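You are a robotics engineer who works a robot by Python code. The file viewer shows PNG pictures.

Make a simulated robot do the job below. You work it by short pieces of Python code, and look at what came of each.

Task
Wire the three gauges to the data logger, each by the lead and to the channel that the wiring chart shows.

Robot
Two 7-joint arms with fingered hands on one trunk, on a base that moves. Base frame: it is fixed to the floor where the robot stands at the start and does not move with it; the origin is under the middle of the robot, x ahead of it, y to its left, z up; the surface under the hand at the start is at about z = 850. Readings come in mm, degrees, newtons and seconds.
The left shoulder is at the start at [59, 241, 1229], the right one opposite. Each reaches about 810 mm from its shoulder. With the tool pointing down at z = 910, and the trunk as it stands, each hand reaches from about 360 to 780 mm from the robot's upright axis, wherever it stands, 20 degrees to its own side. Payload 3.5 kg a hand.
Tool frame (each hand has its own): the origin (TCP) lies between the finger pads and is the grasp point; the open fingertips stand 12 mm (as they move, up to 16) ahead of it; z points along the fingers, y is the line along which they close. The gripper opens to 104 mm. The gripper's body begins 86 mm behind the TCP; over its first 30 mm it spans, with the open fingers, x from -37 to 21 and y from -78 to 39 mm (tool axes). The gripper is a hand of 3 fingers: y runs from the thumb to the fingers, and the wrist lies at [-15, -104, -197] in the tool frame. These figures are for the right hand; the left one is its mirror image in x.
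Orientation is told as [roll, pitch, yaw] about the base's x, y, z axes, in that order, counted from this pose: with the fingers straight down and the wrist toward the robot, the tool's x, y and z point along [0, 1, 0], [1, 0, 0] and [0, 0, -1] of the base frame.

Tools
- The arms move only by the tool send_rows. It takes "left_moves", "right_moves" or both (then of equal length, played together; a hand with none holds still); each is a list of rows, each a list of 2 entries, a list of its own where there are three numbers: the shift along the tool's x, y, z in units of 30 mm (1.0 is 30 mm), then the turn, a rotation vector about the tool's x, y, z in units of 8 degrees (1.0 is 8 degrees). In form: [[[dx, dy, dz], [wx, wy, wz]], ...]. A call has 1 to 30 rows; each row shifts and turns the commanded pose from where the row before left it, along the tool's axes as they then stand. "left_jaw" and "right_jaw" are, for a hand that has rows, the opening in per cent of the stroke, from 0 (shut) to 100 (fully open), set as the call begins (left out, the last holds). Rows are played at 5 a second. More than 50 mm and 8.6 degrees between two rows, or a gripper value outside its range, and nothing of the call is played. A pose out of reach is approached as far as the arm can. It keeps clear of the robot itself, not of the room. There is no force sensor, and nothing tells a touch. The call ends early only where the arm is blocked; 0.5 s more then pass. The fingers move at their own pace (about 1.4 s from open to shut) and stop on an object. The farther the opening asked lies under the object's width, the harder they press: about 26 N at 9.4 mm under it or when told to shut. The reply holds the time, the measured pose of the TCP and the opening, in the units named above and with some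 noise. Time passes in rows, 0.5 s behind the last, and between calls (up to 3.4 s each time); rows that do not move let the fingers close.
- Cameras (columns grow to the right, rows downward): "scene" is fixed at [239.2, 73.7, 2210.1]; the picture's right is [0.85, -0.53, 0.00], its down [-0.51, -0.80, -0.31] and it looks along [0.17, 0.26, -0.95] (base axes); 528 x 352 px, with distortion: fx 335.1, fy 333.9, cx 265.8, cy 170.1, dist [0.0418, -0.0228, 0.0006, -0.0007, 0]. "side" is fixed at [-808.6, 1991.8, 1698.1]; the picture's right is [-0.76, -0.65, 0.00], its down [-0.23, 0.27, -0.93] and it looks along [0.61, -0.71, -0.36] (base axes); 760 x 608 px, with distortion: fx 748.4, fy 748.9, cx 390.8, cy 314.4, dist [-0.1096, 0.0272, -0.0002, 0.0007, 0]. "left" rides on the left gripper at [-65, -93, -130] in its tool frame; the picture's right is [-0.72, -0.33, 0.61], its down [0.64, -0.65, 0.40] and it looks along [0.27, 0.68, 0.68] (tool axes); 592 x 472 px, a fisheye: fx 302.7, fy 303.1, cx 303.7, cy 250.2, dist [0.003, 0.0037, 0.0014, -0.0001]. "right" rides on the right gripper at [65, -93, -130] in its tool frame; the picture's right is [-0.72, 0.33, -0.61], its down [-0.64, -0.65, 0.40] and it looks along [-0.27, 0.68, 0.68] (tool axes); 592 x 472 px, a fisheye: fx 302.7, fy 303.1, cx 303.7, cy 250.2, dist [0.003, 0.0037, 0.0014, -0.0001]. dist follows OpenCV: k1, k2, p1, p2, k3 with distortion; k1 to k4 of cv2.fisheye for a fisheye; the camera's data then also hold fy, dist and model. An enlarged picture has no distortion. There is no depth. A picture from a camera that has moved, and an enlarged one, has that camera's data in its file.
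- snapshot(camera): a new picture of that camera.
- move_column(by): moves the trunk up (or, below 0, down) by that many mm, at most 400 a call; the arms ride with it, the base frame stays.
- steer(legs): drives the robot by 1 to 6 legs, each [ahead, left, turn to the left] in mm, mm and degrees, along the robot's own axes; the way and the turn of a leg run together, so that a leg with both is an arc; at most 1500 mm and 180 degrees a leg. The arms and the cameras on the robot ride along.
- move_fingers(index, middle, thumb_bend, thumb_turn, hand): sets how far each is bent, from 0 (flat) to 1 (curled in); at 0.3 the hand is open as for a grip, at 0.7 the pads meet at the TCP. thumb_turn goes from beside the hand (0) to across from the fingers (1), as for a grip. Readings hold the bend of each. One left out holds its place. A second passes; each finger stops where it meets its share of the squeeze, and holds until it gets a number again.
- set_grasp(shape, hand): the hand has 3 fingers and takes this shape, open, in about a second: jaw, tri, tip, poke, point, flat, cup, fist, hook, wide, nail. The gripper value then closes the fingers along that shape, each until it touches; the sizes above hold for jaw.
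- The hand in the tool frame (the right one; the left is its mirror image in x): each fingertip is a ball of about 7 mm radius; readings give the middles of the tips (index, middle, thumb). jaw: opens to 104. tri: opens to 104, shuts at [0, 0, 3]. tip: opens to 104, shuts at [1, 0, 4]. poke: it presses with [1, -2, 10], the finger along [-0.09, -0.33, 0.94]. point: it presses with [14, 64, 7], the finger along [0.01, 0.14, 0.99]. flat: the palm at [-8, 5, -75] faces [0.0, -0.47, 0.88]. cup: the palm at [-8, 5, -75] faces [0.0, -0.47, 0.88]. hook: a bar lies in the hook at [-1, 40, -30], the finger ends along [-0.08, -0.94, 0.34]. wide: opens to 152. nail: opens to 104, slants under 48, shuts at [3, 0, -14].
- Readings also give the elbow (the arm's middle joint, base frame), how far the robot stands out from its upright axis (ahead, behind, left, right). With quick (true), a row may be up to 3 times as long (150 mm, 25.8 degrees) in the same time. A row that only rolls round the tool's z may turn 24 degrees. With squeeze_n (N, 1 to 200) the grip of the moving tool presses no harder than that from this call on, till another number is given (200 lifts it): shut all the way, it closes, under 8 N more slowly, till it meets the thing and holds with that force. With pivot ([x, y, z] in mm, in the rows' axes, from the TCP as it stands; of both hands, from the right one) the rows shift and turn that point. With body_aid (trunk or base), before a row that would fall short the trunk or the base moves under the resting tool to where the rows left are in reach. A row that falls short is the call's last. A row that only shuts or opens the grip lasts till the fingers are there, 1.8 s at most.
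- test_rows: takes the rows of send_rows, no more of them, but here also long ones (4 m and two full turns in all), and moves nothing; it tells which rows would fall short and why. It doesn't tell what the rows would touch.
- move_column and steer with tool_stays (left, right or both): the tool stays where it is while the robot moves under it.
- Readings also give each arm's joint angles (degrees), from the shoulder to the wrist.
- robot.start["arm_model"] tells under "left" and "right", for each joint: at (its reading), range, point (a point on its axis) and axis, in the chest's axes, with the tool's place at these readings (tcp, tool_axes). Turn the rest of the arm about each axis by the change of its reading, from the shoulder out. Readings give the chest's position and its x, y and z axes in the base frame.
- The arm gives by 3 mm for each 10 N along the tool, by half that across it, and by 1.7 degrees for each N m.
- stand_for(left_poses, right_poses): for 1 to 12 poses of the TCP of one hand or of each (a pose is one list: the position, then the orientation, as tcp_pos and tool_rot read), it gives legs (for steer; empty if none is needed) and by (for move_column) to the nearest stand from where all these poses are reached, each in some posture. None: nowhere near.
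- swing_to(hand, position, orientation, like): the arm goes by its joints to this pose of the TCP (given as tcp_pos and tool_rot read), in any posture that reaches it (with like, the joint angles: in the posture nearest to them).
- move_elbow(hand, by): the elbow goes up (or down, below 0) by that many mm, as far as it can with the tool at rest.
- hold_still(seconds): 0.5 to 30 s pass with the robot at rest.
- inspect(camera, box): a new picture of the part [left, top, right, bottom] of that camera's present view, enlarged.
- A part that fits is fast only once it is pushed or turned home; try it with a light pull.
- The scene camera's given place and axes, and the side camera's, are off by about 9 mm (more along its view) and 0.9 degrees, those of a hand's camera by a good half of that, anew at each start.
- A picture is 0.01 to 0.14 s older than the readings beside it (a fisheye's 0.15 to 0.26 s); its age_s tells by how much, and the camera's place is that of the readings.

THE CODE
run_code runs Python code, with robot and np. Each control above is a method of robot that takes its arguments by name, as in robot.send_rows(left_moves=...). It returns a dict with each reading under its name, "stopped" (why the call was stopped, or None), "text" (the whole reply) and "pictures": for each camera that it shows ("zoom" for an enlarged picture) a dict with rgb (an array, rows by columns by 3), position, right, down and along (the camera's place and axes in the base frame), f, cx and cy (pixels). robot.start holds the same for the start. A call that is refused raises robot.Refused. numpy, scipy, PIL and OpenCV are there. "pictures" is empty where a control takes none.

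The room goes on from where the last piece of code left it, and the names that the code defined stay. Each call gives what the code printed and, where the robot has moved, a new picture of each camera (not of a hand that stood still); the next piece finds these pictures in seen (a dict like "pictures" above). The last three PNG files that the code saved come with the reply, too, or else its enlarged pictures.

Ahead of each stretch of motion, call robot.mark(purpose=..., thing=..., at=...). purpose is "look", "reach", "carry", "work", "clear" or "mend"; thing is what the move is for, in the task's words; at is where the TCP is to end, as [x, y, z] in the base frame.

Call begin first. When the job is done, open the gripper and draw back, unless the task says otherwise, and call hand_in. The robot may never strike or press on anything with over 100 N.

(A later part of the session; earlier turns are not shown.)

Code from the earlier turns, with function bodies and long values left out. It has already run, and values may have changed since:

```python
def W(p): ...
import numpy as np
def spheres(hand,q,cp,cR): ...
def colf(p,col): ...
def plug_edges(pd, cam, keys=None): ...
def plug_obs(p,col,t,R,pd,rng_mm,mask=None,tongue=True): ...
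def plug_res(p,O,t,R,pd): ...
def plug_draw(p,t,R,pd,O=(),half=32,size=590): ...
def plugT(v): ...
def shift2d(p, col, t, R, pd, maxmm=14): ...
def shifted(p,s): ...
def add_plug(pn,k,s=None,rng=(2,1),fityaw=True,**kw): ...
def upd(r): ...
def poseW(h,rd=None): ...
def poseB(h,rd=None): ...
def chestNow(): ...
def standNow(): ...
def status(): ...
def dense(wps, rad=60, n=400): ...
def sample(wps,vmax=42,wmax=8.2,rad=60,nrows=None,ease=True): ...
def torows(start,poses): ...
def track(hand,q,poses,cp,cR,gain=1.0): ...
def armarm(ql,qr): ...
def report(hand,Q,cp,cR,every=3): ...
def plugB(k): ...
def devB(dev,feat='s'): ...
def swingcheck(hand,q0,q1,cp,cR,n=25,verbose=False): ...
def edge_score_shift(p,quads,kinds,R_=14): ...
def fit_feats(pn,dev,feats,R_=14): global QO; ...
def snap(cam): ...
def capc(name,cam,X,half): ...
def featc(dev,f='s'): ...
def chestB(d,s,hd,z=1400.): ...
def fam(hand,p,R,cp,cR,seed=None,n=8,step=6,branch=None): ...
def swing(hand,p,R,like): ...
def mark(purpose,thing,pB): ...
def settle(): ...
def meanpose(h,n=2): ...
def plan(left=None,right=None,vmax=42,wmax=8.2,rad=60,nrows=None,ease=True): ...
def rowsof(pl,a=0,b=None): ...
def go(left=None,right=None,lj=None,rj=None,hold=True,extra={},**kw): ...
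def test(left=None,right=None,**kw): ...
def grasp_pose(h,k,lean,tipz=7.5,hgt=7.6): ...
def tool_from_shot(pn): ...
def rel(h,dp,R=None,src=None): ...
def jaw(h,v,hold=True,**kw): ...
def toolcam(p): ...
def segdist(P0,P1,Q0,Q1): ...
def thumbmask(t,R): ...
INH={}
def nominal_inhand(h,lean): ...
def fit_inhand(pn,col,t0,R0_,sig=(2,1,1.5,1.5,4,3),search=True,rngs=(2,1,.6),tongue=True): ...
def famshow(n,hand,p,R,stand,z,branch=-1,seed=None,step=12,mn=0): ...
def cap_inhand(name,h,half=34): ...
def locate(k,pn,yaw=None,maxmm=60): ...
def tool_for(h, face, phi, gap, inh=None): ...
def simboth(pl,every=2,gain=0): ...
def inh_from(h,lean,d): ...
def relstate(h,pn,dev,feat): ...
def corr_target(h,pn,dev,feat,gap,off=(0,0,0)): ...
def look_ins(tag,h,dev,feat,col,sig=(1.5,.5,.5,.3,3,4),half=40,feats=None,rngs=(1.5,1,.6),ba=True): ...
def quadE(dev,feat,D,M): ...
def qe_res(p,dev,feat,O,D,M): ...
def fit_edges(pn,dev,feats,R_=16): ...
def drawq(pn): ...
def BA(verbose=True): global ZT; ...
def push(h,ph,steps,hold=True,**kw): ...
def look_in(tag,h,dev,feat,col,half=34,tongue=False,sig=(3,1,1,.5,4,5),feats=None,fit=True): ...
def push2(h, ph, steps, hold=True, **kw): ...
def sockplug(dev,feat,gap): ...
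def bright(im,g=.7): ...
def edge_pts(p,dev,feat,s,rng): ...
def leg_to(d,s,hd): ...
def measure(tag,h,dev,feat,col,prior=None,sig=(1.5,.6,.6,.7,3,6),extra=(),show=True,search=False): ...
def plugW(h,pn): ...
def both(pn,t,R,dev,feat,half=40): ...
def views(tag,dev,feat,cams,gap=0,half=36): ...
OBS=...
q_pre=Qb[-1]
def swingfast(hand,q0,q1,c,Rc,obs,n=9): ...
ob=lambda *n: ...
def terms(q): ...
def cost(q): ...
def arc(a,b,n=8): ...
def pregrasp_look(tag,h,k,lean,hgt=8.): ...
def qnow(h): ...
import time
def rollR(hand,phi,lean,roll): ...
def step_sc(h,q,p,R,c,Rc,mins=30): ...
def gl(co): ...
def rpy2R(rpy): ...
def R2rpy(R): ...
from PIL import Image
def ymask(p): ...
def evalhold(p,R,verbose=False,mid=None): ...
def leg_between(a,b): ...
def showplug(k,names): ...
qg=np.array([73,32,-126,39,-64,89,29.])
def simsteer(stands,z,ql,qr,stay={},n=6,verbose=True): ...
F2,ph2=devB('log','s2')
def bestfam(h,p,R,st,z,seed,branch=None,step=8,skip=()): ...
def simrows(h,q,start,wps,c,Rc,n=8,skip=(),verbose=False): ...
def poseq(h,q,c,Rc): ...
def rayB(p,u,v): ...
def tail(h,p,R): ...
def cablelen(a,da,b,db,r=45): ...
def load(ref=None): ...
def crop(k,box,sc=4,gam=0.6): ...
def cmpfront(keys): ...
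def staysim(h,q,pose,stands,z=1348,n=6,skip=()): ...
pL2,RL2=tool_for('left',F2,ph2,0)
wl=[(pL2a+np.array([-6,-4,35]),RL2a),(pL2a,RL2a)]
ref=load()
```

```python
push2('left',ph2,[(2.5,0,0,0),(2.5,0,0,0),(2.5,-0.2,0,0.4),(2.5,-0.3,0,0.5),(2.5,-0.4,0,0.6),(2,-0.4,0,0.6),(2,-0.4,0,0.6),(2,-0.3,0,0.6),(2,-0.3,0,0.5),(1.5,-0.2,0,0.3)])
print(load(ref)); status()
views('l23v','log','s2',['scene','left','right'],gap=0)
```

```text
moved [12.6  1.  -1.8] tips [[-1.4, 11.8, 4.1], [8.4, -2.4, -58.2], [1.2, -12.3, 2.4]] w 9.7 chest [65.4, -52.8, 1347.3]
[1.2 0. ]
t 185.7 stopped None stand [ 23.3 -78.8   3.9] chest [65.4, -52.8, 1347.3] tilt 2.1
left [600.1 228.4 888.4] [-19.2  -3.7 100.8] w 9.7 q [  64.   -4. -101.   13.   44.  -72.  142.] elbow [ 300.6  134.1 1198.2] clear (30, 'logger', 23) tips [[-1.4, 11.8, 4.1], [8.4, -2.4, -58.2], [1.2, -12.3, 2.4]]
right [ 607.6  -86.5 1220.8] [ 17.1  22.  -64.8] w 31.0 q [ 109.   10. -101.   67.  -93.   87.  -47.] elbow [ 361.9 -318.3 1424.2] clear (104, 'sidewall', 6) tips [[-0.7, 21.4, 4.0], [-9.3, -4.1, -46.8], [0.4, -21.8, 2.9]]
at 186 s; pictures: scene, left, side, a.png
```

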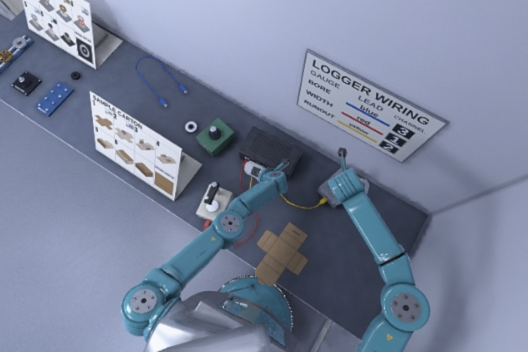

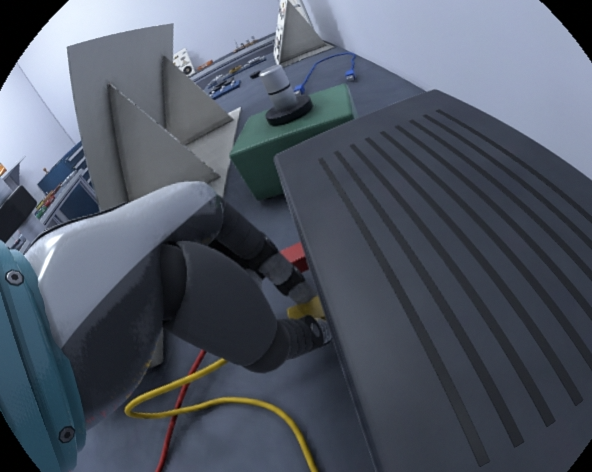

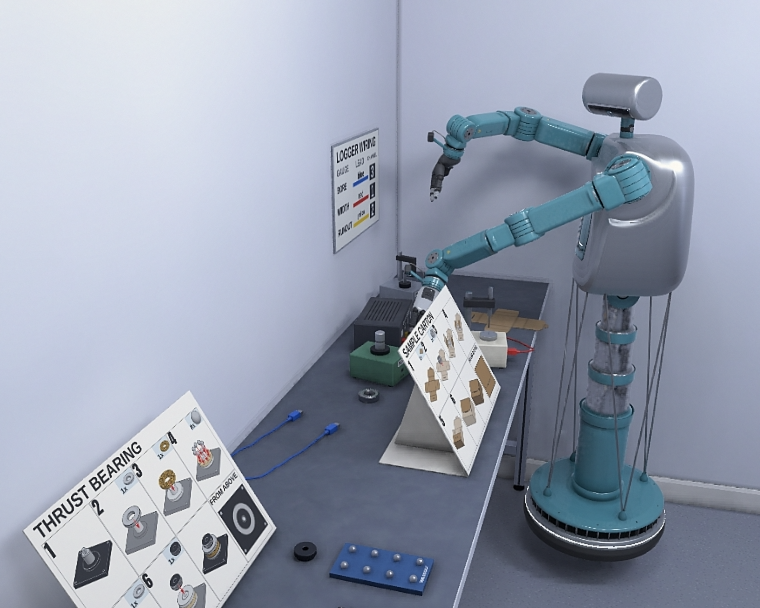

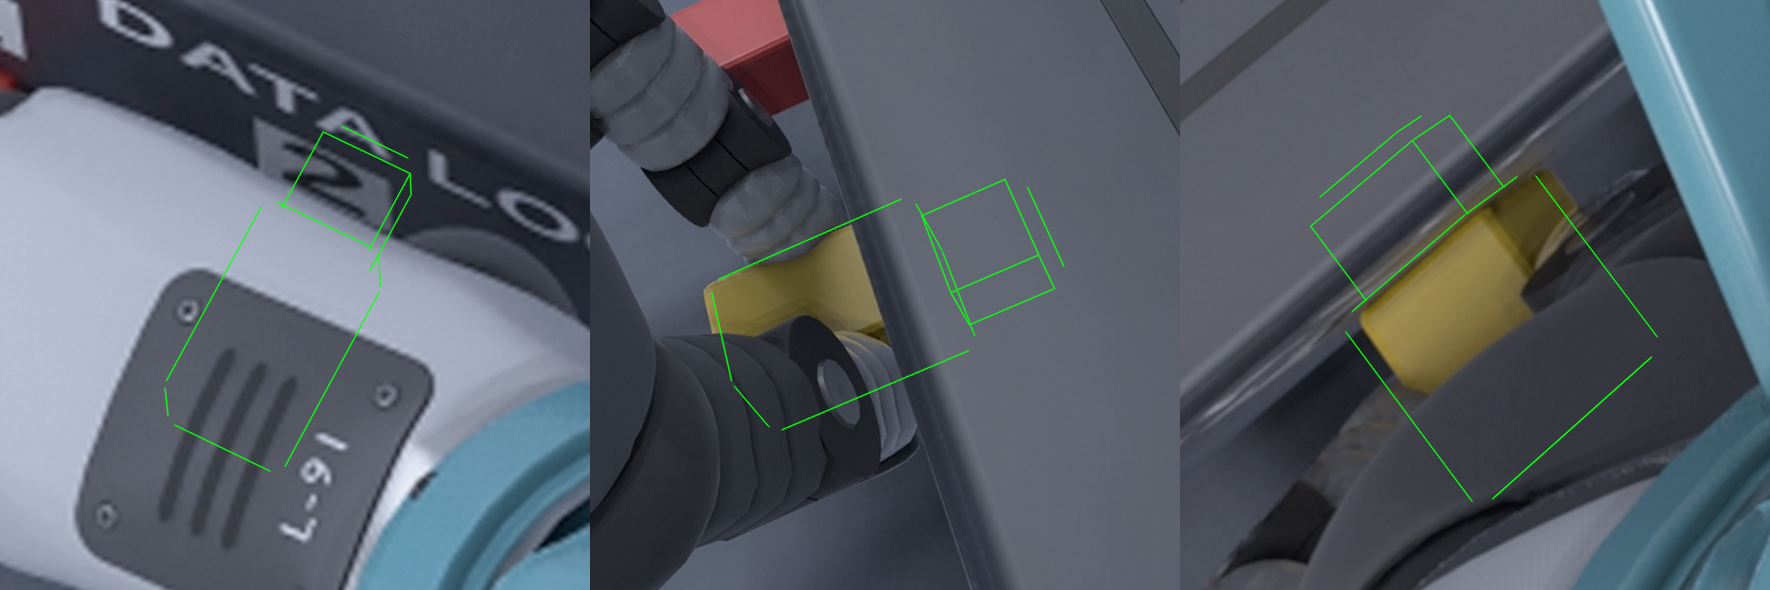

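```python
def gapview(tag,cam,F,half=16,gam=0.55):
    p=capc(tag,cam,W(np.array(F)),half)
    im=(p['rgb'].astype(float)/255)**gam*255
    Image.fromarray(im.astype(np.uint8)).resize((900,int(900*im.shape[0]/im.shape[1])),Image.BICUBIC).save('gap.png')
gapview('l23g','right',F2+np.array([-3,0,0]),20)
```

```text
at 186 s; pictures: gap.png
```

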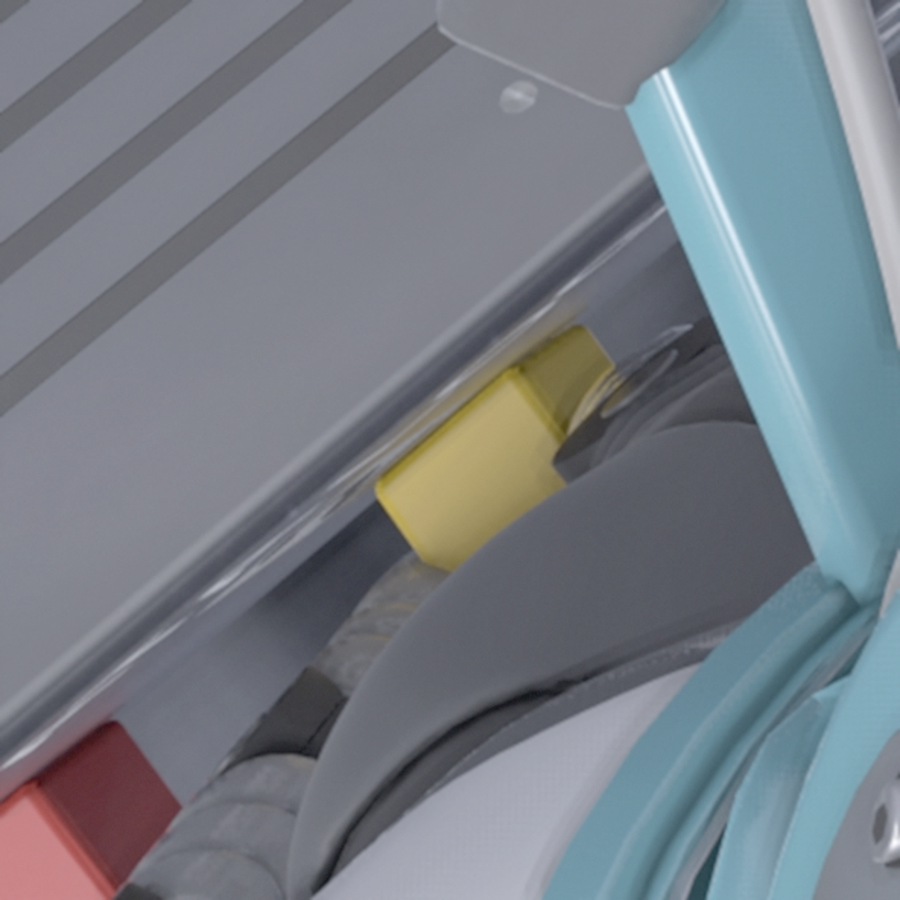

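```python
push2('left',ph2,[(-3,0.8,0,-1.3),(-3,0.7,0,-1.2),(-2.5,0.5,0,-0.9),(-2,0.3,0,-0.5)])
print(load(ref)); status()
gapview('l24g','right',F2+np.array([-3,0,0]),20)
```

```text
moved [-3.6 -2.  -0.3] tips [[-1.5, 10.4, 3.8], [8.4, -2.4, -58.2], [-3.3, -13.4, 3.2]] w 9.8 chest [65.4, -51.6, 1345.8]
[-1.2  0. ]
t 187.5 stopped None stand [ 23.3 -78.8   3.9] chest [65.4, -51.6, 1345.8] tilt 2.2
left [596.7 226.1 888.2] [-19.4  -3.7  96.6] w 9.8 q [  66.    8. -103.   38.   42.  -78.  150.] elbow [ 311.7  200.3 1205.4] clear (36, 'logger', 23) tips [[-1.5, 10.4, 3.8], [8.4, -2.4, -58.2], [-3.3, -13.4, 3.2]]
right [ 607.9  -86.7 1219.9] [ 17.   22.1 -65.1] w 31.0 q [ 109.   10. -101.   67.  -93.   87.  -47.] elbow [ 361.9 -318.3 1424.2] clear (105, 'sidewall', 6) tips [[-0.7, 21.4, 4.0], [-9.3, -4.1, -46.8], [0.4, -21.8, 2.9]]
at 188 s; pictures: scene, left, side, gap.png
```

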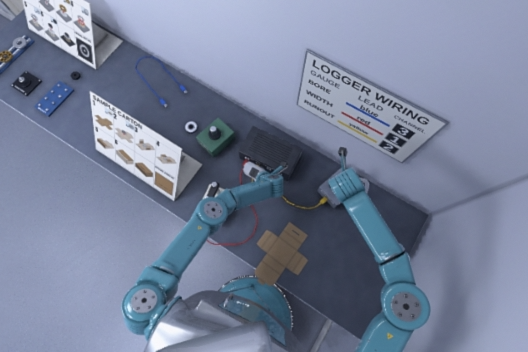

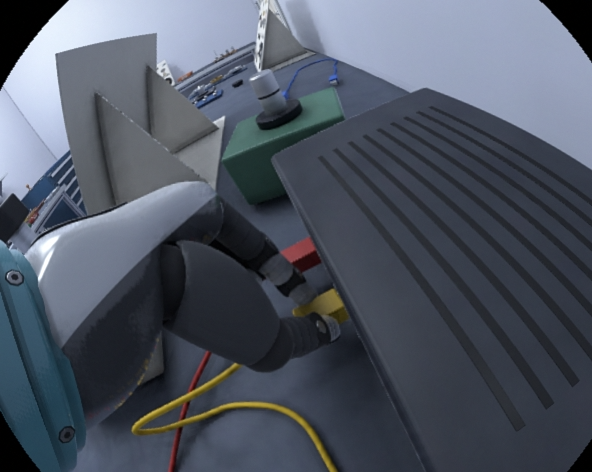

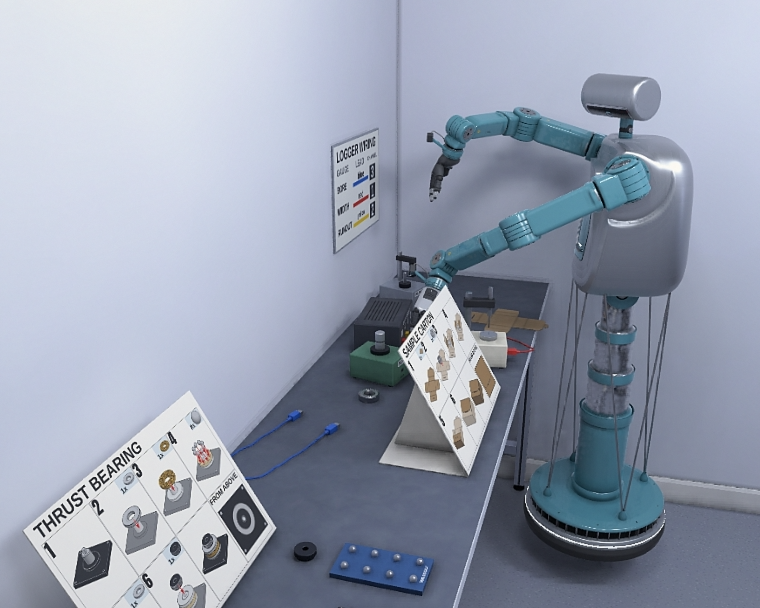

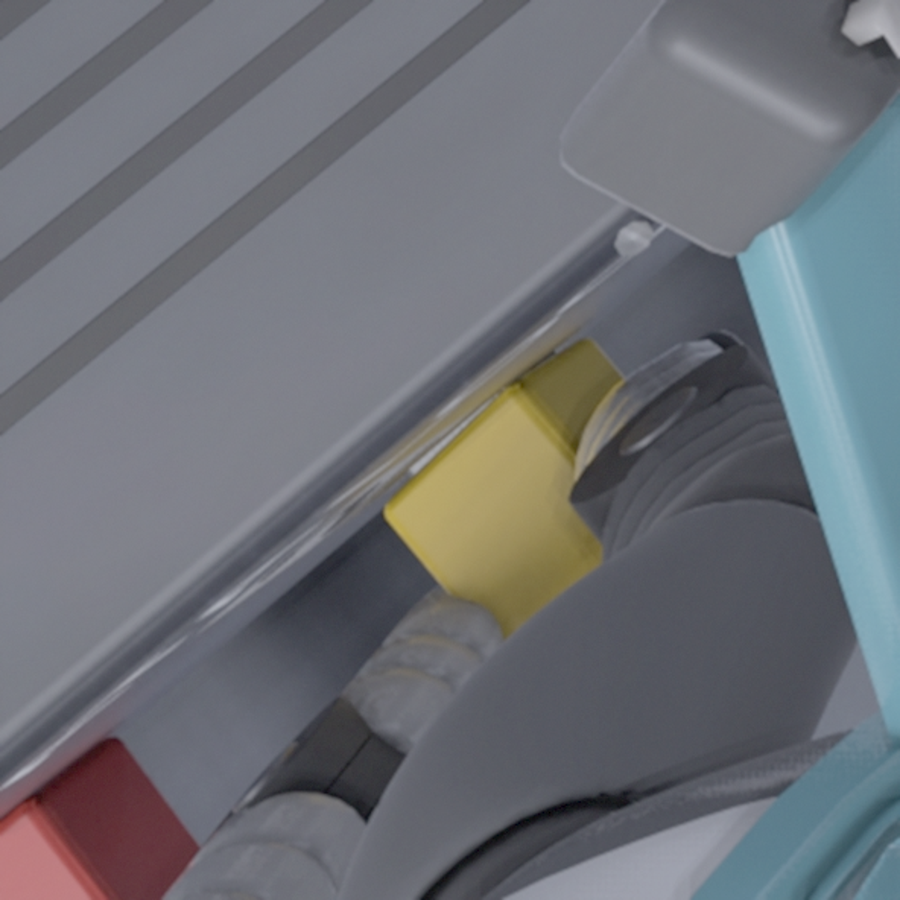

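```python
push2('left',ph2,[(2.5,-0.3,0.2,0.7),(2.5,-0.4,0.2,0.8),(2.5,-0.4,0,0.8),(2,-0.3,0,0.6)],hold=False)
print(load(ref))
push2('left',ph2,[(-2.2,0.5,0,-1.0),(-2,0.5,0,-1.0)])
print(load(ref)); status()
gapview('l25g','right',F2+np.array([-3,0,0]),20)
```

```text
moved [2.3 0.6 1.9] tips [[-1.2, 11.0, 4.0], [8.4, -2.4, -58.2], [1.0, -13.2, 2.2]] w 9.9 chest [64.6, -52.3, 1346.8]
[0.5 0.1]
moved [-0.3  0.7  0.1] tips [[-0.2, 11.7, 2.5], [8.4, -2.4, -58.2], [-1.2, -13.8, 1.8]] w 10.0 chest [64.6, -51.2, 1347.1]
[-0.5 -0.1]
t 189.9 stopped None stand [ 23.3 -78.8   3.9] chest [64.6, -51.2, 1347.1] tilt 2.2
left [598.6 227.6 890.2] [-19.3  -3.5  98.1] w 10.0 q [  66.    6. -102.   34.   42.  -78.  148.] elbow [ 310.4  190.1 1201.2] clear (35, 'logger', 23) tips [[-0.2, 11.7, 2.5], [8.4, -2.4, -58.2], [-1.2, -13.8, 1.8]]
right [ 609.   -87.7 1220.6] [ 17.   21.9 -65.1] w 31.0 q [ 109.   10. -101.   67.  -93.   87.  -47.] elbow [ 361.9 -318.3 1424.2] clear (105, 'sidewall', 6) tips [[-0.7, 21.4, 4.0], [-9.3, -4.1, -46.8], [0.4, -21.8, 2.9]]
at 190 s; pictures: scene, side, gap.png
```

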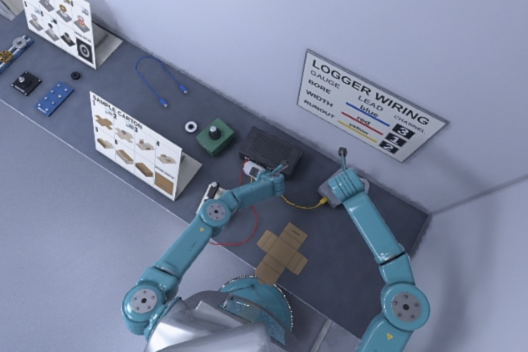

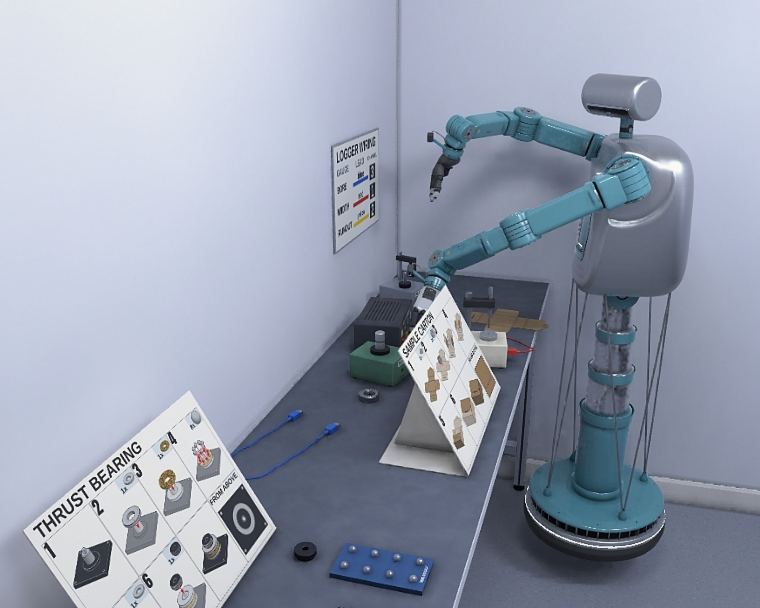

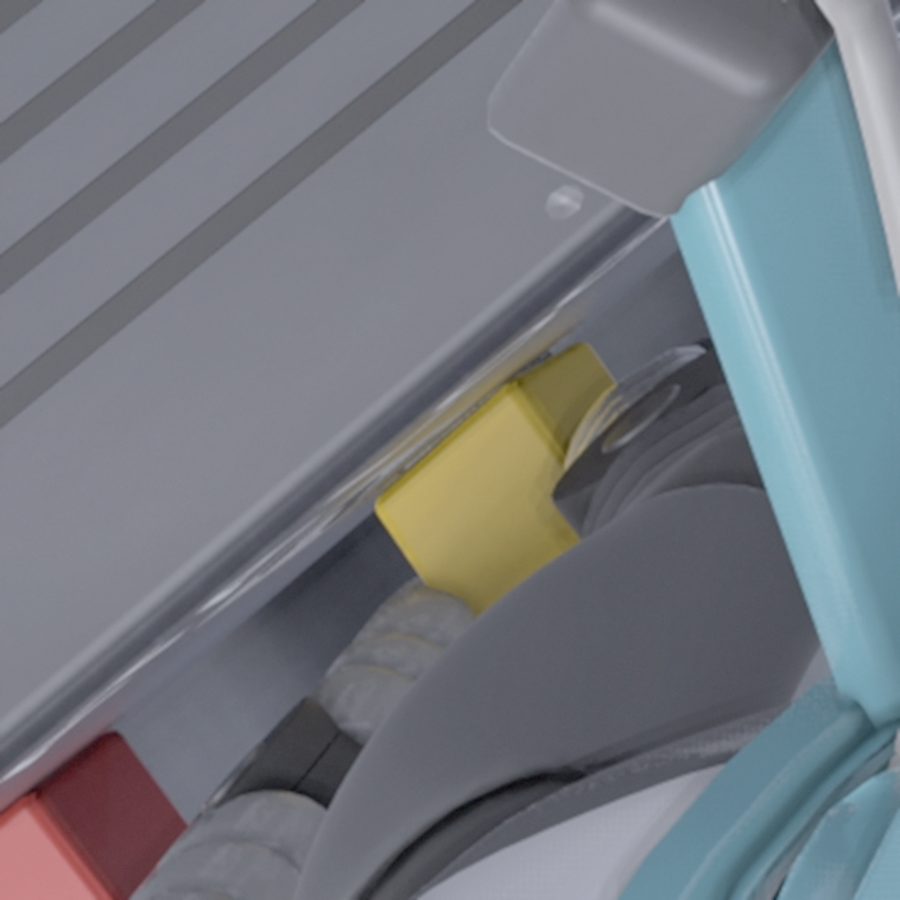

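```python
Fb,phb=devB('bore','s'); print(Fb,phb,plugB('B1'),plugB('B2'))
INHsave=dict(INH)
def summarize(tag,o,brs=(-1,1)):
    for br in brs:
        oo=[x for x in o if x[2]>25 and np.sign(x[3][5])==br and x[1]>6]
        if not oo: continue
        b=max(oo,key=lambda x:min(x[0][0],x[1]*5,x[2]*1.5))
        good=[x for x in oo if x[0][0]>0.8*b[0][0]]
        print(tag,br,len(oo),len(good),np.round(b[3]).astype(int).tolist(),b[0],f'm{b[1]:.0f} s{b[2]:.0f}','q3 range',round(min(x[3][2] for x in good)),round(max(x[3][2] for x in good)))
for lean in (8,17):
    pb0,Rb0=tool_for('left',Fb,phb,0,inh=nominal_inhand('left',lean)); pb3,Rb3=tool_for('left',Fb,phb,35,inh=nominal_inhand('left',lean))
    for st in [(25,100,0),(25,160,0),(25,100,-15),(25,200,-15),(25,150,-30),(25,250,-30),(25,50,-20)]:
        for z in (1346,):
            summarize(f'lean{lean} {st} gap35',bestfam('left',pb3,Rb3,st,z,qnow('left'),step=10,skip=('bore','borepin','bench')))
```

```text
[564.1 461.1 882.4] -12.985619806130332 (array([752.9, 711.1, 857.3]), np.float64(-108.37718196390901)) (array([648.3, 745.8, 857.3]), np.float64(-108.363938561536))
lean8 (25, 100, 0) gap35 -1 22 8 [28, 32, -37, 84, 2, -90, 107] (4, 'sign', 20) m25 s159 q3 range -37 4
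lean8 (25, 100, 0) gap35 1 10 1 [87, 35, -137, 84, -127, 64, -25] (2, 'sign', 16) m10 s188 q3 range -137 -137
lean8 (25, 160, 0) gap35 -1 22 5 [24, 18, -27, 84, -13, -94, 100] (4, 'sign', 20) m21 s107 q3 range -27 -5
Traceback (most recent call last):
  File "code164", line 14, in <module>
    summarize(f'lean{lean} {st} gap35',bestfam('left',pb3,Rb3,st,z,qnow('left'),step=10,skip=('bore','borepin','bench')))
    ~~~~~~~~~^^^^^^^^^^^^^^^^^^^^^^^^^^^^^^^^^^^^^^^^^^^^^^^^^^^^^^^^^^^^^^^^^^^^^^^^^^^^^^^^^^^^^^^^^^^^^^^^^^^^^^^^^^^^
  File "code164", line 9, in summarize
    print(tag,br,len(oo),len(good),np.round(b[3]).astype(int).tolist(),b[0],f'm{b[1]:.0f} s{b[2]:.0f}','q3 range',round(min(x[3][2] for x in good)),round(max(x[3][2] for x in good)))
                                                                                                                        ~~~^^^^^^^^^^^^^^^^^^^^^^^
ValueError: min() iterable argument is empty
at 190 s; pictures: none, as the robot has not moved
```

```python
cp,cR=chestNow()
sp,rad=spheres('left',qnow('left'),cp,cR); pT,RT=poseB('left')
for i in range(len(rad)):
    if i>=9: print(i,np.round(RT.T@(sp[i]-pT)),rad[i])
for k in ('sign','signsup','signfoot','signplate','widtharm','widthpin','bore','borepin'): print(k,[np.round(x,2).tolist() if hasattr(x,'shape') else x for x in OBS[k]])
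def summarize(tag,o,brs=(-1,1)):
    for br in brs:
        oo=[x for x in o if x[2]>25 and np.sign(x[3][5])==br and x[1]>6]
        if not oo: continue
        b=max(oo,key=lambda x:min(x[0][0],x[1]*5,x[2]*1.5))
        good=[x for x in oo if x[0][0]>=b[0][0]-8]
        print(tag,br,len(oo),len(good),np.round(b[3]).astype(int).tolist(),b[0],f'm{b[1]:.0f} s{b[2]:.0f}','q3',round(min(x[3][2] for x in good)),round(max(x[3][2] for x in good)))
for lean in (-5,3,10):
  for gap in (0,18):
    pb0,Rb0=tool_for('left',Fb,phb,gap,inh=nominal_inhand('left',lean))
    summarize(f'L lean{lean} gap{gap}',bestfam('left',pb0,Rb0,(25,100,0),1346,qnow('left'),step=10,skip=('bore','borepin','bench')))
    pb0,Rb0=tool_for('right',Fb,phb,gap,inh=nominal_inhand('right',lean))
    summarize(f'R lean{lean} gap{gap}',bestfam('right',pb0,Rb0,(45,780,35),1346,qnow('right'),step=10,skip=('bore','borepin','bench')))
```

```text
9 [ 142.   10. -359.] 44
10 [ 112.   -2. -325.] 44
11 [ 112.   -2. -325.] 42
12 [  98.  -17. -307.] 42
13 [  85.  -31. -289.] 42
14 [  71.  -46. -271.] 42
15 [  57.  -60. -253.] 42
16 [  43.  -75. -235.] 42
17 [  29.  -89. -217.] 42
18 [  15. -104. -198.] 42
19 [  15. -104. -198.] 44
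20 [  15.  -70. -155.] 36
21 [  12.  -54. -131.] 30
22 [  10.  -27. -111.] 30
23 [  8.   1. -91.] 30
24 [ -65.  -92. -131.] 20
25 [ -65.  -92. -131.] 10
26 [ -40.  -84. -138.] 10
27 [ -15.  -77. -145.] 10
28 [  10.  -69. -151.] 10
29 [  2.  26. -76.] 24
30 [  2.  36. -46.] 24
31 [  0. -34. -71.] 14
32 [  0. -34. -41.] 14
Traceback (most recent call last):
  File "code165", line 5, in <module>
    for k in ('sign','signsup','signfoot','signplate','widtharm','widthpin','bore','borepin'): print(k,[np.round(x,2).tolist() if hasattr(x,'shape') else x for x in OBS[k]])
                                                                                                                                                                     ~~~^^^
TypeError: list indices must be integers or slices, not str
at 190 s; pictures: none, as the robot has not moved
```

```python
for o_ in OBS:
    if o_[0] in ('sign','signsup','signfoot','signplate','widtharm','widthpin','bore','borepin','wall'): print([np.round(x,2).tolist() if hasattr(x,'shape') else x for x in o_])
def summarize(tag,o,brs=(-1,1)):
    for br in brs:
        oo=[x for x in o if x[2]>25 and np.sign(x[3][5])==br and x[1]>6]
        if not oo: continue
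        b=max(oo,key=lambda x:min(x[0][0],x[1]*5,x[2]*1.5))
        good=[x for x in oo if x[0][0]>=b[0][0]-8]
        print(tag,br,len(oo),len(good),np.round(b[3]).astype(int).tolist(),b[0],f'm{b[1]:.0f} s{b[2]:.0f}','q3',round(min(x[3][2] for x in good)),round(max(x[3][2] for x in good)))
for lean in (-5,3,10):
  for gap in (0,18):
    pb0,Rb0=tool_for('left',Fb,phb,gap,inh=nominal_inhand('left',lean))
    summarize(f'L lean{lean} gap{gap}',bestfam('left',pb0,Rb0,(25,100,0),1346,qnow('left'),step=10,skip=('bore','borepin','bench')))
    pb0,Rb0=tool_for('right',Fb,phb,gap,inh=nominal_inhand('right',lean))
    summarize(f'R lean{lean} gap{gap}',bestfam('right',pb0,Rb0,(45,780,35),1346,qnow('right'),step=10,skip=('bore','borepin','bench')))
```

```text
['sign', [392.0, 648.0, 982.0], [[0.49, -0.0, -0.87], [0.0, 1.0, -0.0], [0.87, 0.0, 0.49]], [153.0, 213.0, 4.0]]
['signfoot', [440.0, 650.0, 900.0], [[1.0, 0.0, 0.0], [0.0, 1.0, 0.0], [0.0, 0.0, 1.0]], [55.0, 140.0, 50.0]]
['signsup', [420.0, 650.0, 980.0], [[1.0, 0.0, 0.0], [0.0, 1.0, 0.0], [0.0, 0.0, 1.0]], [35.0, 140.0, 50.0]]
['signplate', [405.0, 651.0, 851.0], [[1.0, 0.0, 0.0], [0.0, 1.0, 0.0], [0.0, 0.0, 1.0]], [100.0, 213.0, 2.0]]
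['wall', [925.0, 400.0, 1200.0], [[1.0, 0.0, 0.0], [0.0, 1.0, 0.0], [0.0, 0.0, 1.0]], [100.0, 2000.0, 1200.0]]
['bore', [624.0, 449.0, 885.0], [[0.97, 0.24, 0.0], [-0.24, 0.97, -0.0], [-0.0, 0.0, 1.0]], [64.0, 50.0, 34.0]]
['borepin', [623.0, 448.0, 940.0], [[1.0, 0.0, 0.0], [0.0, 1.0, 0.0], [0.0, 0.0, 1.0]], [12.0, 12.0, 38.0]]
['widtharm', [395.0, 285.0, 982.0], [[0.98, -0.17, 0.0], [0.17, 0.98, 0.0], [0.0, 0.0, 1.0]], [42.0, 13.0, 70.0]]
['widthpin', [367.0, 280.0, 1050.0], [[1.0, 0.0, 0.0], [0.0, 1.0, 0.0], [0.0, 0.0, 1.0]], [6.0, 6.0, 19.0]]
L lean-5 gap0 -1 26 3 [36, 7, -8, 59, -27, -89, 79] (27, 'sign', 15) m26 s78 q3 -14 -2
R lean-5 gap0 -1 21 4 [85, 4, 135, 91, -134, -28, 80] (46, 'signfoot', 23) m12 s129 q3 132 140
R lean-5 gap0 1 18 5 [85, 71, -136, 91, -103, 74, -16] (45, 'sign', 15) m11 s266 q3 -136 -105
L lean-5 gap18 -1 24 3 [31, 5, -4, 66, -31, -90, 75] (26, 'widtharm', 15) m25 s69 q3 -10 2
L lean-5 gap18 1 11 2 [85, 26, -136, 66, -108, 67, -48] (5, 'sign', 15) m11 s165 q3 -136 -129
R lean-5 gap18 -1 18 4 [86, 3, 137, 95, -133, -25, 78] (32, 'signfoot', 23) m10 s126 q3 130 140
R lean-5 gap18 1 18 5 [85, 72, -137, 95, -105, 74, -12] (32, 'signfoot', 23) m10 s268 q3 -137 -106
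L lean3 gap0 -1 24 4 [29, 6, -3, 69, -29, -84, 79] (24, 'sign', 16) m29 s68 q3 -9 9
L lean3 gap0 1 10 3 [86, 27, -137, 69, -114, 62, -39] (2, 'sign', 15) m10 s168 q3 -137 -123
R lean3 gap0 -1 25 4 [88, 4, 140, 97, -137, -15, 86] (28, 'sign', 16) m7 s130 q3 133 140
R lean3 gap0 1 20 5 [87, 72, -139, 98, -112, 73, -3] (25, 'sign', 16) m8 s268 q3 -139 -109
L lean3 gap18 -1 24 5 [26, 0, 7, 75, -37, -82, 72] (23, 'signfoot', 23) m23 s39 q3 -11 12
L lean3 gap18 1 10 10 [86, 30, -137, 74, -118, 64, -35] (-1, 'sign', 16) m10 s176 q3 -137 -73
R lean3 gap18 -1 13 4 [87, 2, 141, 101, -126, -13, 77] (12, 'sign', 16) m6 s124 q3 132 141
R lean3 gap18 1 20 8 [87, 73, -140, 101, -113, 73, 1] (10, 'sign', 16) m7 s269 q3 -140 -88
L lean10 gap0 -1 22 4 [24, -1, 7, 75, -36, -76, 75] (22, 'sign', 19) m22 s34 q3 -10 7
L lean10 gap0 1 10 10 [86, 30, -138, 75, -124, 60, -27] (-2, 'sign', 16) m9 s176 q3 -138 -73
R lean10 gap0 -1 19 3 [86, 0, 140, 102, -107, -9, 64] (6, 'sign', 16) m7 s120 q3 133 140
R lean10 gap0 1 19 7 [82, 74, -135, 102, -121, 75, 7] (4, 'sign', 16) m12 s269 q3 -135 -90
L lean10 gap18 -1 22 6 [21, 10, -6, 81, -24, -83, 85] (14, 'sign', 17) m32 s76 q3 -24 5
L lean10 gap18 1 10 10 [87, 33, -138, 81, -127, 62, -24] (-1, 'sign', 16) m9 s184 q3 -138 -73
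R lean10 gap18 -1 13 2 [84, -3, 139, 106, -88, -11, 48] (-11, 'sign', 16) m8 s110 q3 134 139
R lean10 gap18 1 19 9 [83, 74, -137, 106, -122, 76, 11] (-10, 'sign', 16) m10 s262 q3 -137 -77
at 190 s; pictures: none, as the robot has not moved
```

```python
t0=time.time()
for lean in (-3,):
  gB2=grasp_pose('right','B2',lean,4,8)
  iB0=tool_for('right',Fb,phb,0,inh=nominal_inhand('right',lean)); iB2=tool_for('right',Fb,phb,20,inh=nominal_inhand('right',lean))
  for st in [(55,900,45),(55,840,45),(55,960,45),(55,860,55),(55,920,55),(55,800,55),(55,900,37),(55,860,65)]:
    for z in (1346,):
        summarize(f'{st} pick',bestfam('right',*gB2,st,z,qg,branch=1,step=8,skip=('bench',)),(1,))
        summarize(f'{st}  ins',bestfam('right',*iB2,st,z,np.array([85,71,-136,91,-103,74,-16.]),branch=1,step=8,skip=('bore','borepin','bench')),(1,))
print(time.time()-t0)
```

```text
(55, 900, 45) pick 1 44 23 [58, 53, -109, 27, -35, 84, 20] (28, 'wall', 19) m25 s222 q3 -138 138
(55, 900, 45)  ins 1 47 29 [20, 96, -90, 95, -110, 52, -17] (28, 'signfoot', 23) m49 s285 q3 -140 139
(55, 840, 45) pick 1 44 22 [61, 47, -107, 26, -37, 83, 26] (28, 'wall', 19) m24 s208 q3 -137 136
(55, 840, 45)  ins 1 48 29 [27, 94, -89, 101, -112, 63, -11] (28, 'signfoot', 23) m43 s285 q3 -137 140
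(55, 960, 45)  ins 1 44 28 [13, 96, -92, 86, -103, 41, -26] (28, 'signfoot', 23) m51 s285 q3 -141 140
(55, 860, 55) pick 1 36 25 [57, 67, -112, 45, -28, 74, 23] (27, 'wall', 19) m35 s256 q3 -137 139
(55, 860, 55)  ins 1 41 24 [66, 105, -138, 99, -114, 53, -12] (28, 'signfoot', 23) m9 s280 q3 -138 140
(55, 920, 55) pick 1 38 27 [53, 70, -116, 41, -22, 76, 14] (28, 'wall', 19) m31 s262 q3 -140 138
(55, 920, 55)  ins 1 37 21 [54, 102, -138, 91, -107, 38, -18] (28, 'signfoot', 23) m9 s282 q3 -138 141
(55, 800, 55) pick 1 38 26 [59, 62, -109, 44, -32, 74, 30] (27, 'wall', 19) m38 s245 q3 -138 139
(55, 800, 55)  ins 1 45 26 [72, 103, -137, 105, -115, 62, -6] (28, 'signfoot', 23) m10 s281 q3 -137 140
(55, 900, 37)  ins 1 53 12 [74, 16, 129, 93, 84, 27, -141] (28, 'signfoot', 23) m18 s156 q3 -9 141
(55, 860, 65) pick 1 39 31 [53, 78, -124, 51, -11, 69, 13] (27, 'wall', 19) m23 s274 q3 -137 140
(55, 860, 65)  ins 1 35 18 [-60, 98, -52, 97, -109, 13, 12] (28, 'signfoot', 23) m6 s284 q3 -139 -52
3.4652481079101562
at 190 s; pictures: none, as the robot has not moved
```

```python
cp,cR=chestNow(); pL,RL=poseB('left')
retL=(pL+np.array([-14,-2,52]),RL)
PKL=(np.array([525,290,1225.]),rollR('left',-72,17,25))
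wl=[retL,(np.array([560,235,1060.]),rollR('left',-25,17,10)),PKL]
pl=plan(left=wl,vmax=38,rad=40); simboth(pl,every=2)
QL,_=track('left',qnow('left'),pl['left'][1],cp,cR,gain=0)
SY=(50,850,52)
path=[standNow(),(22,300,10),(35,600,28),SY]
for a,b in zip(path[:-1],path[1:]): print(np.round(arc(a,b,5)).tolist())
qq=simsteer(path,1347,QL[-1],qnow('right'),n=4)
```

```text
left True
   left 0 [  68.   11. -101.   44.   42.  -82.  151.] (48, 'logger', 23) self 111 elbow [ 312.  212. 1216.]
   left 2 [  76.   25. -103.   74.   40.  -91.  151.] (87, 'widtharm', 23) self 155 elbow [ 308.  284. 1261.]
   left 4 [  84.   35. -106.   93.   37.  -91.  143.] (90, 'widtharm', 23) self 185 elbow [ 290.  334. 1301.]
   left 6 [  92.   46. -109.  109.   31.  -86.  132.] (114, 'widtharm', 23) self 213 elbow [ 256.  381. 1335.]
   left 8 [ 100.   60. -111.  119.   26.  -74.  118.] (151, 'widtharm', 23) self 214 elbow [ 201.  425. 1358.]
   left 10 [ 107.   73. -111.  124.   28.  -56.   99.] (180, 'sign', 23) self 227 elbow [ 136.  454. 1365.]
   left 12 [ 111.   79. -111.  123.   35.  -47.   86.] (192, 'sign', 23) self 242 elbow [ 108.  462. 1365.]
armarm [171, 156, 157, 168, 163, 166, 180, 203, 229, 259, 278, 291, 297]
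every row is in reach
left fingertips at the last pose, as now bent (base frame): [[360.0, 493.0, 1229.0], [317.0, 488.0, 1274.0], [343.0, 478.0, 1219.0]]
[[23.0, -79.0, 4.0], [27.0, 16.0, 5.0], [28.0, 111.0, 7.0], [26.0, 205.0, 8.0], [22.0, 300.0, 10.0]]
[[22.0, 300.0, 10.0], [34.0, 374.0, 14.0], [40.0, 449.0, 19.0], [41.0, 525.0, 24.0], [35.0, 600.0, 28.0]]
[[35.0, 600.0, 28.0], [49.0, 662.0, 34.0], [56.0, 724.0, 40.0], [56.0, 787.0, 46.0], [50.0, 850.0, 52.0]]
[ 23. -79.   4.] | l  q[111, 79, -111, 123, 35, -47, 86] tcp[526, 289, 1221] (190, 'sign') | r  q[109, 10, -101, 67, -93, 87, -47] tcp[612, -87, 1217] (104, 'sidewall') aa 297
[27. 47.  6.] | l  q[111, 79, -111, 123, 35, -47, 86] tcp[517, 433, 1221] (150, 'sign') | r  q[109, 10, -101, 67, -93, 87, -47] tcp[615, 60, 1217] (168, 'chart') aa 297
[ 27. 174.   8.] | l  q[111, 79, -111, 123, 35, -47, 86] tcp[503, 576, 1221] (150, 'sign') | r  q[109, 10, -101, 67, -93, 87, -47] tcp[614, 207, 1217] (171, 'chart') aa 297
[ 22. 300.  10.] | l  q[111, 79, -111, 123, 35, -47, 86] tcp[483, 719, 1221] (152, 'sign') | r  q[109, 10, -101, 67, -93, 87, -47] tcp[608, 354, 1217] (179, 'chart') aa 297
[ 37. 399.  16.] | l  q[111, 79, -111, 123, 35, -47, 86] tcp[452, 864, 1221] (160, 'sign') | r  q[109, 10, -101, 67, -93, 87, -47] tcp[614, 514, 1217] (189, 'wall') aa 297
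[ 41. 500.  22.] | l  q[111, 79, -111, 123, 35, -47, 86] tcp[405, 1006, 1221] (228, 'sign') | r  q[109, 10, -101, 67, -93, 87, -47] tcp[603, 674, 1217] (193, 'sign') aa 297
[ 35. 600.  28.] | l  q[111, 79, -111, 123, 35, -47, 86] tcp[344, 1141, 1221] (311, 'sign') | r  q[109, 10, -101, 67, -93, 87, -47] tcp[575, 833, 1217] (181, 'sign') aa 297
[ 52. 682.  36.] | l  q[111, 79, -111, 123, 35, -47, 86] tcp[282, 1261, 1221] (402, 'sign') | r  q[109, 10, -101, 67, -93, 87, -47] tcp[554, 988, 1217] (189, 'sign') aa 297
[ 57. 766.  44.] | l  q[111, 79, -111, 123, 35, -47, 86] tcp[205, 1372, 1221] (428, 'bench') | r  q[109, 10, -101, 67, -93, 87, -47] tcp[512, 1139, 1217] (239, 'sign') aa 297
[ 50. 850.  52.] | l  q[111, 79, -111, 123, 35, -47, 86] tcp[112, 1470, 1221] (455, 'bench') | r  q[109, 10, -101, 67, -93, 87, -47] tcp[449, 1282, 1217] (240, 'sign') aa 297
at 190 s; pictures: scene, side
```

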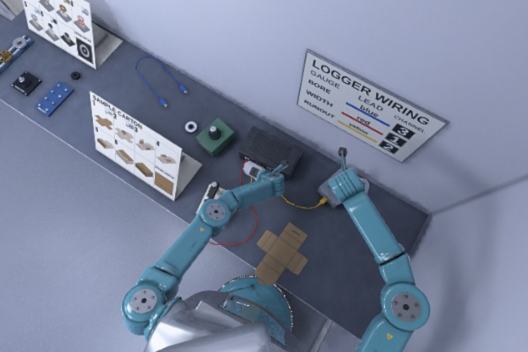

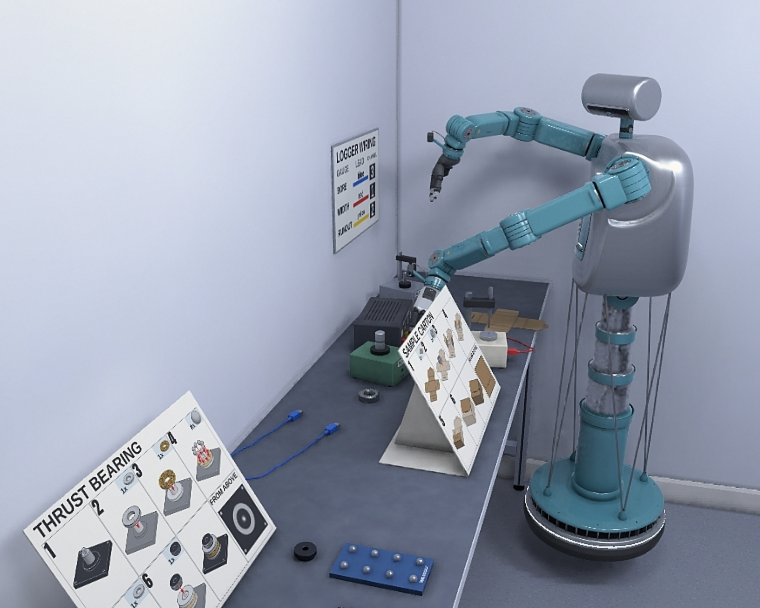

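```python
S1=(32,560,24)
c1,Rc1=chestB(*S1,1347); pr1=poseq('right',qnow('right'),c1,Rc1); print(pr1[0])
qq=simsteer([S1,(42,705,38),SY],1347,QL[-1],qnow('right'),stay={'right':pr1},n=4)
cY,RcY=chestB(*SY,1347)
LEANB2=-2
gB2=grasp_pose('right','B2',LEANB2,4,8); print(gB2[0])
for off in [(-25,0,130),(-40,10,150)]:
  pre=gB2[0]+np.array(off)
  cands=[np.array(q) for q in fam('right',pre,gB2[1],cY,RcY,seed=q_pre,step=6,branch=1)]
  for tq in (-100,-115,-130):
    qp=min(cands,key=lambda q:abs(q[2]-tq))
    print(off,np.round(qp),swingcheck('right',qq['right'],qp,cY,RcY))
    Qd,*_=simrows('right',qp,(pre,gB2[1]),[(gB2[0]+np.array([0,0,24]),gB2[1]),gB2],cY,RcY,verbose=True,skip=('bench',))
```

```text
[ 587.2  754.3 1217.3]
[ 32. 560.  24.] | l  q[111, 79, -111, 123, 35, -47, 86] tcp[378, 1078, 1221] (269, 'sign') | r  q[109, 10, -101, 67, -93, 87, -47] tcp[587, 754, 1217] (185, 'sign') aa 297
[ 39. 608.  29.] | l  q[111, 79, -111, 123, 35, -47, 86] tcp[342, 1153, 1221] (317, 'sign') | r  q[112, 27, -102, 88, -94, 88, -39] tcp[587, 754, 1217] (185, 'sign') aa 362
[ 43. 656.  33.] | l  q[111, 79, -111, 123, 35, -47, 86] tcp[300, 1224, 1221] (373, 'sign') | r  q[115, 43, -104, 103, -95, 90, -36] tcp[587, 754, 1217] (185, 'sign') aa 385
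[ 42. 705.  38.] | l  q[111, 79, -111, 123, 35, -47, 86] tcp[252, 1292, 1221] (420, 'bench') | r  q[119, 60, -106, 115, -96, 93, -36] tcp[587, 754, 1217] (185, 'sign') aa 385
[ 49. 753.  43.] | l  q[111, 79, -111, 123, 35, -47, 86] tcp[211, 1355, 1221] (427, 'bench') | r  q[124, 77, -107, 126, -97, 99, -39] tcp[587, 754, 1217] (185, 'sign') aa 385
[ 51. 802.  47.] | l  q[111, 79, -111, 123, 35, -47, 86] tcp[164, 1414, 1221] (438, 'bench') | r  q[129, 96, -105, 134, -100, 107, -46] tcp[587, 754, 1217] (154, 'sign') aa 385
[ 50. 850.  52.] | l  q[111, 79, -111, 123, 35, -47, 86] tcp[112, 1470, 1221] (455, 'bench') | r  q[130, 114, -96, 137, -102, 115, -59] tcp[587, 754, 1217] (104, 'sign') aa 385
[653.  759.9 862.4]
(-25, 0, 130) [  75.   84. -101.   76.  -51.   81.   49.] {'cl': (51, 'wall', 19), 'self': 255, 'tip': 140, 'dev': 33, 'sink': 0, 'len': 241}
right True [55, 60, -104, 36, -36, 79, 26] mar 34 (26, 'wall', 19) self 240
(-25, 0, 130) [  86.   84. -115.   76.  -49.   80.   48.] {'cl': (51, 'wall', 19), 'self': 255, 'tip': 140, 'dev': 36, 'sink': 0, 'len': 243}
right True [60, 59, -116, 36, -28, 78, 24] mar 29 (26, 'wall', 19) self 239
(-25, 0, 130) [  98.   83. -128.   76.  -47.   79.   47.] {'cl': (51, 'wall', 19), 'self': 255, 'tip': 132, 'dev': 42, 'sink': 0, 'len': 249}
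right True [64, 58, -127, 36, -20, 77, 21] mar 17 (26, 'wall', 19) self 237
(-40, 10, 150) [  79.   87. -102.   83.  -53.   82.   55.] {'cl': (66, 'wall', 19), 'self': 255, 'tip': 133, 'dev': 31, 'sink': 0, 'len': 219}
right True [56, 60, -106, 36, -35, 79, 26] mar 34 (26, 'wall', 19) self 240
(-40, 10, 150) [  91.   87. -115.   83.  -52.   81.   54.] {'cl': (66, 'wall', 19), 'self': 255, 'tip': 133, 'dev': 34, 'sink': 0, 'len': 221}
right True [61, 59, -118, 36, -26, 78, 23] mar 27 (26, 'wall', 19) self 238
(-40, 10, 150) [ 103.   87. -128.   83.  -51.   80.   54.] {'cl': (66, 'wall', 19), 'self': 255, 'tip': 132, 'dev': 39, 'sink': 0, 'len': 226}
right True [64, 58, -128, 36, -19, 77, 21] mar 15 (26, 'wall', 19) self 237
at 190 s; pictures: none, as the robot has not moved
```

```python
mark('clear','yellow lead',PKL[0])
jaw('left',28,hold=False)
go(left=wl,vmax=38,rad=40)
status()
views('l26v','log','s2',['scene','right'],gap=0)
gapview('l26g','right',F2+np.array([-3,0,0]),20)
```

```text
t 195.3 stopped None stand [ 23.3 -78.8   3.9] chest [63.8, -52.1, 1348.3] tilt 2.1
left [ 525.9  290.7 1223.8] [-16.8 -25.   17.9] w 29.7 q [ 106.   79. -106.  123.   34.  -47.   85.] elbow [ 107.2  463.3 1358.5] clear (190, 'sign', 23) tips [[0.4, 21.4, 3.7], [9.0, -4.3, -47.8], [0.5, -22.4, 2.7]]
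right [ 608.3  -86.3 1220.6] [ 17.1  22.  -65. ] w 31.0 q [ 109.   10. -101.   67.  -93.   86.  -47.] elbow [ 360.6 -315.4 1428.3] clear (105, 'sidewall', 6) tips [[-0.7, 21.4, 4.0], [-9.3, -4.1, -46.8], [0.4, -21.8, 2.9]]
at 195 s; pictures: scene, left, side, a.png, gap.png
```

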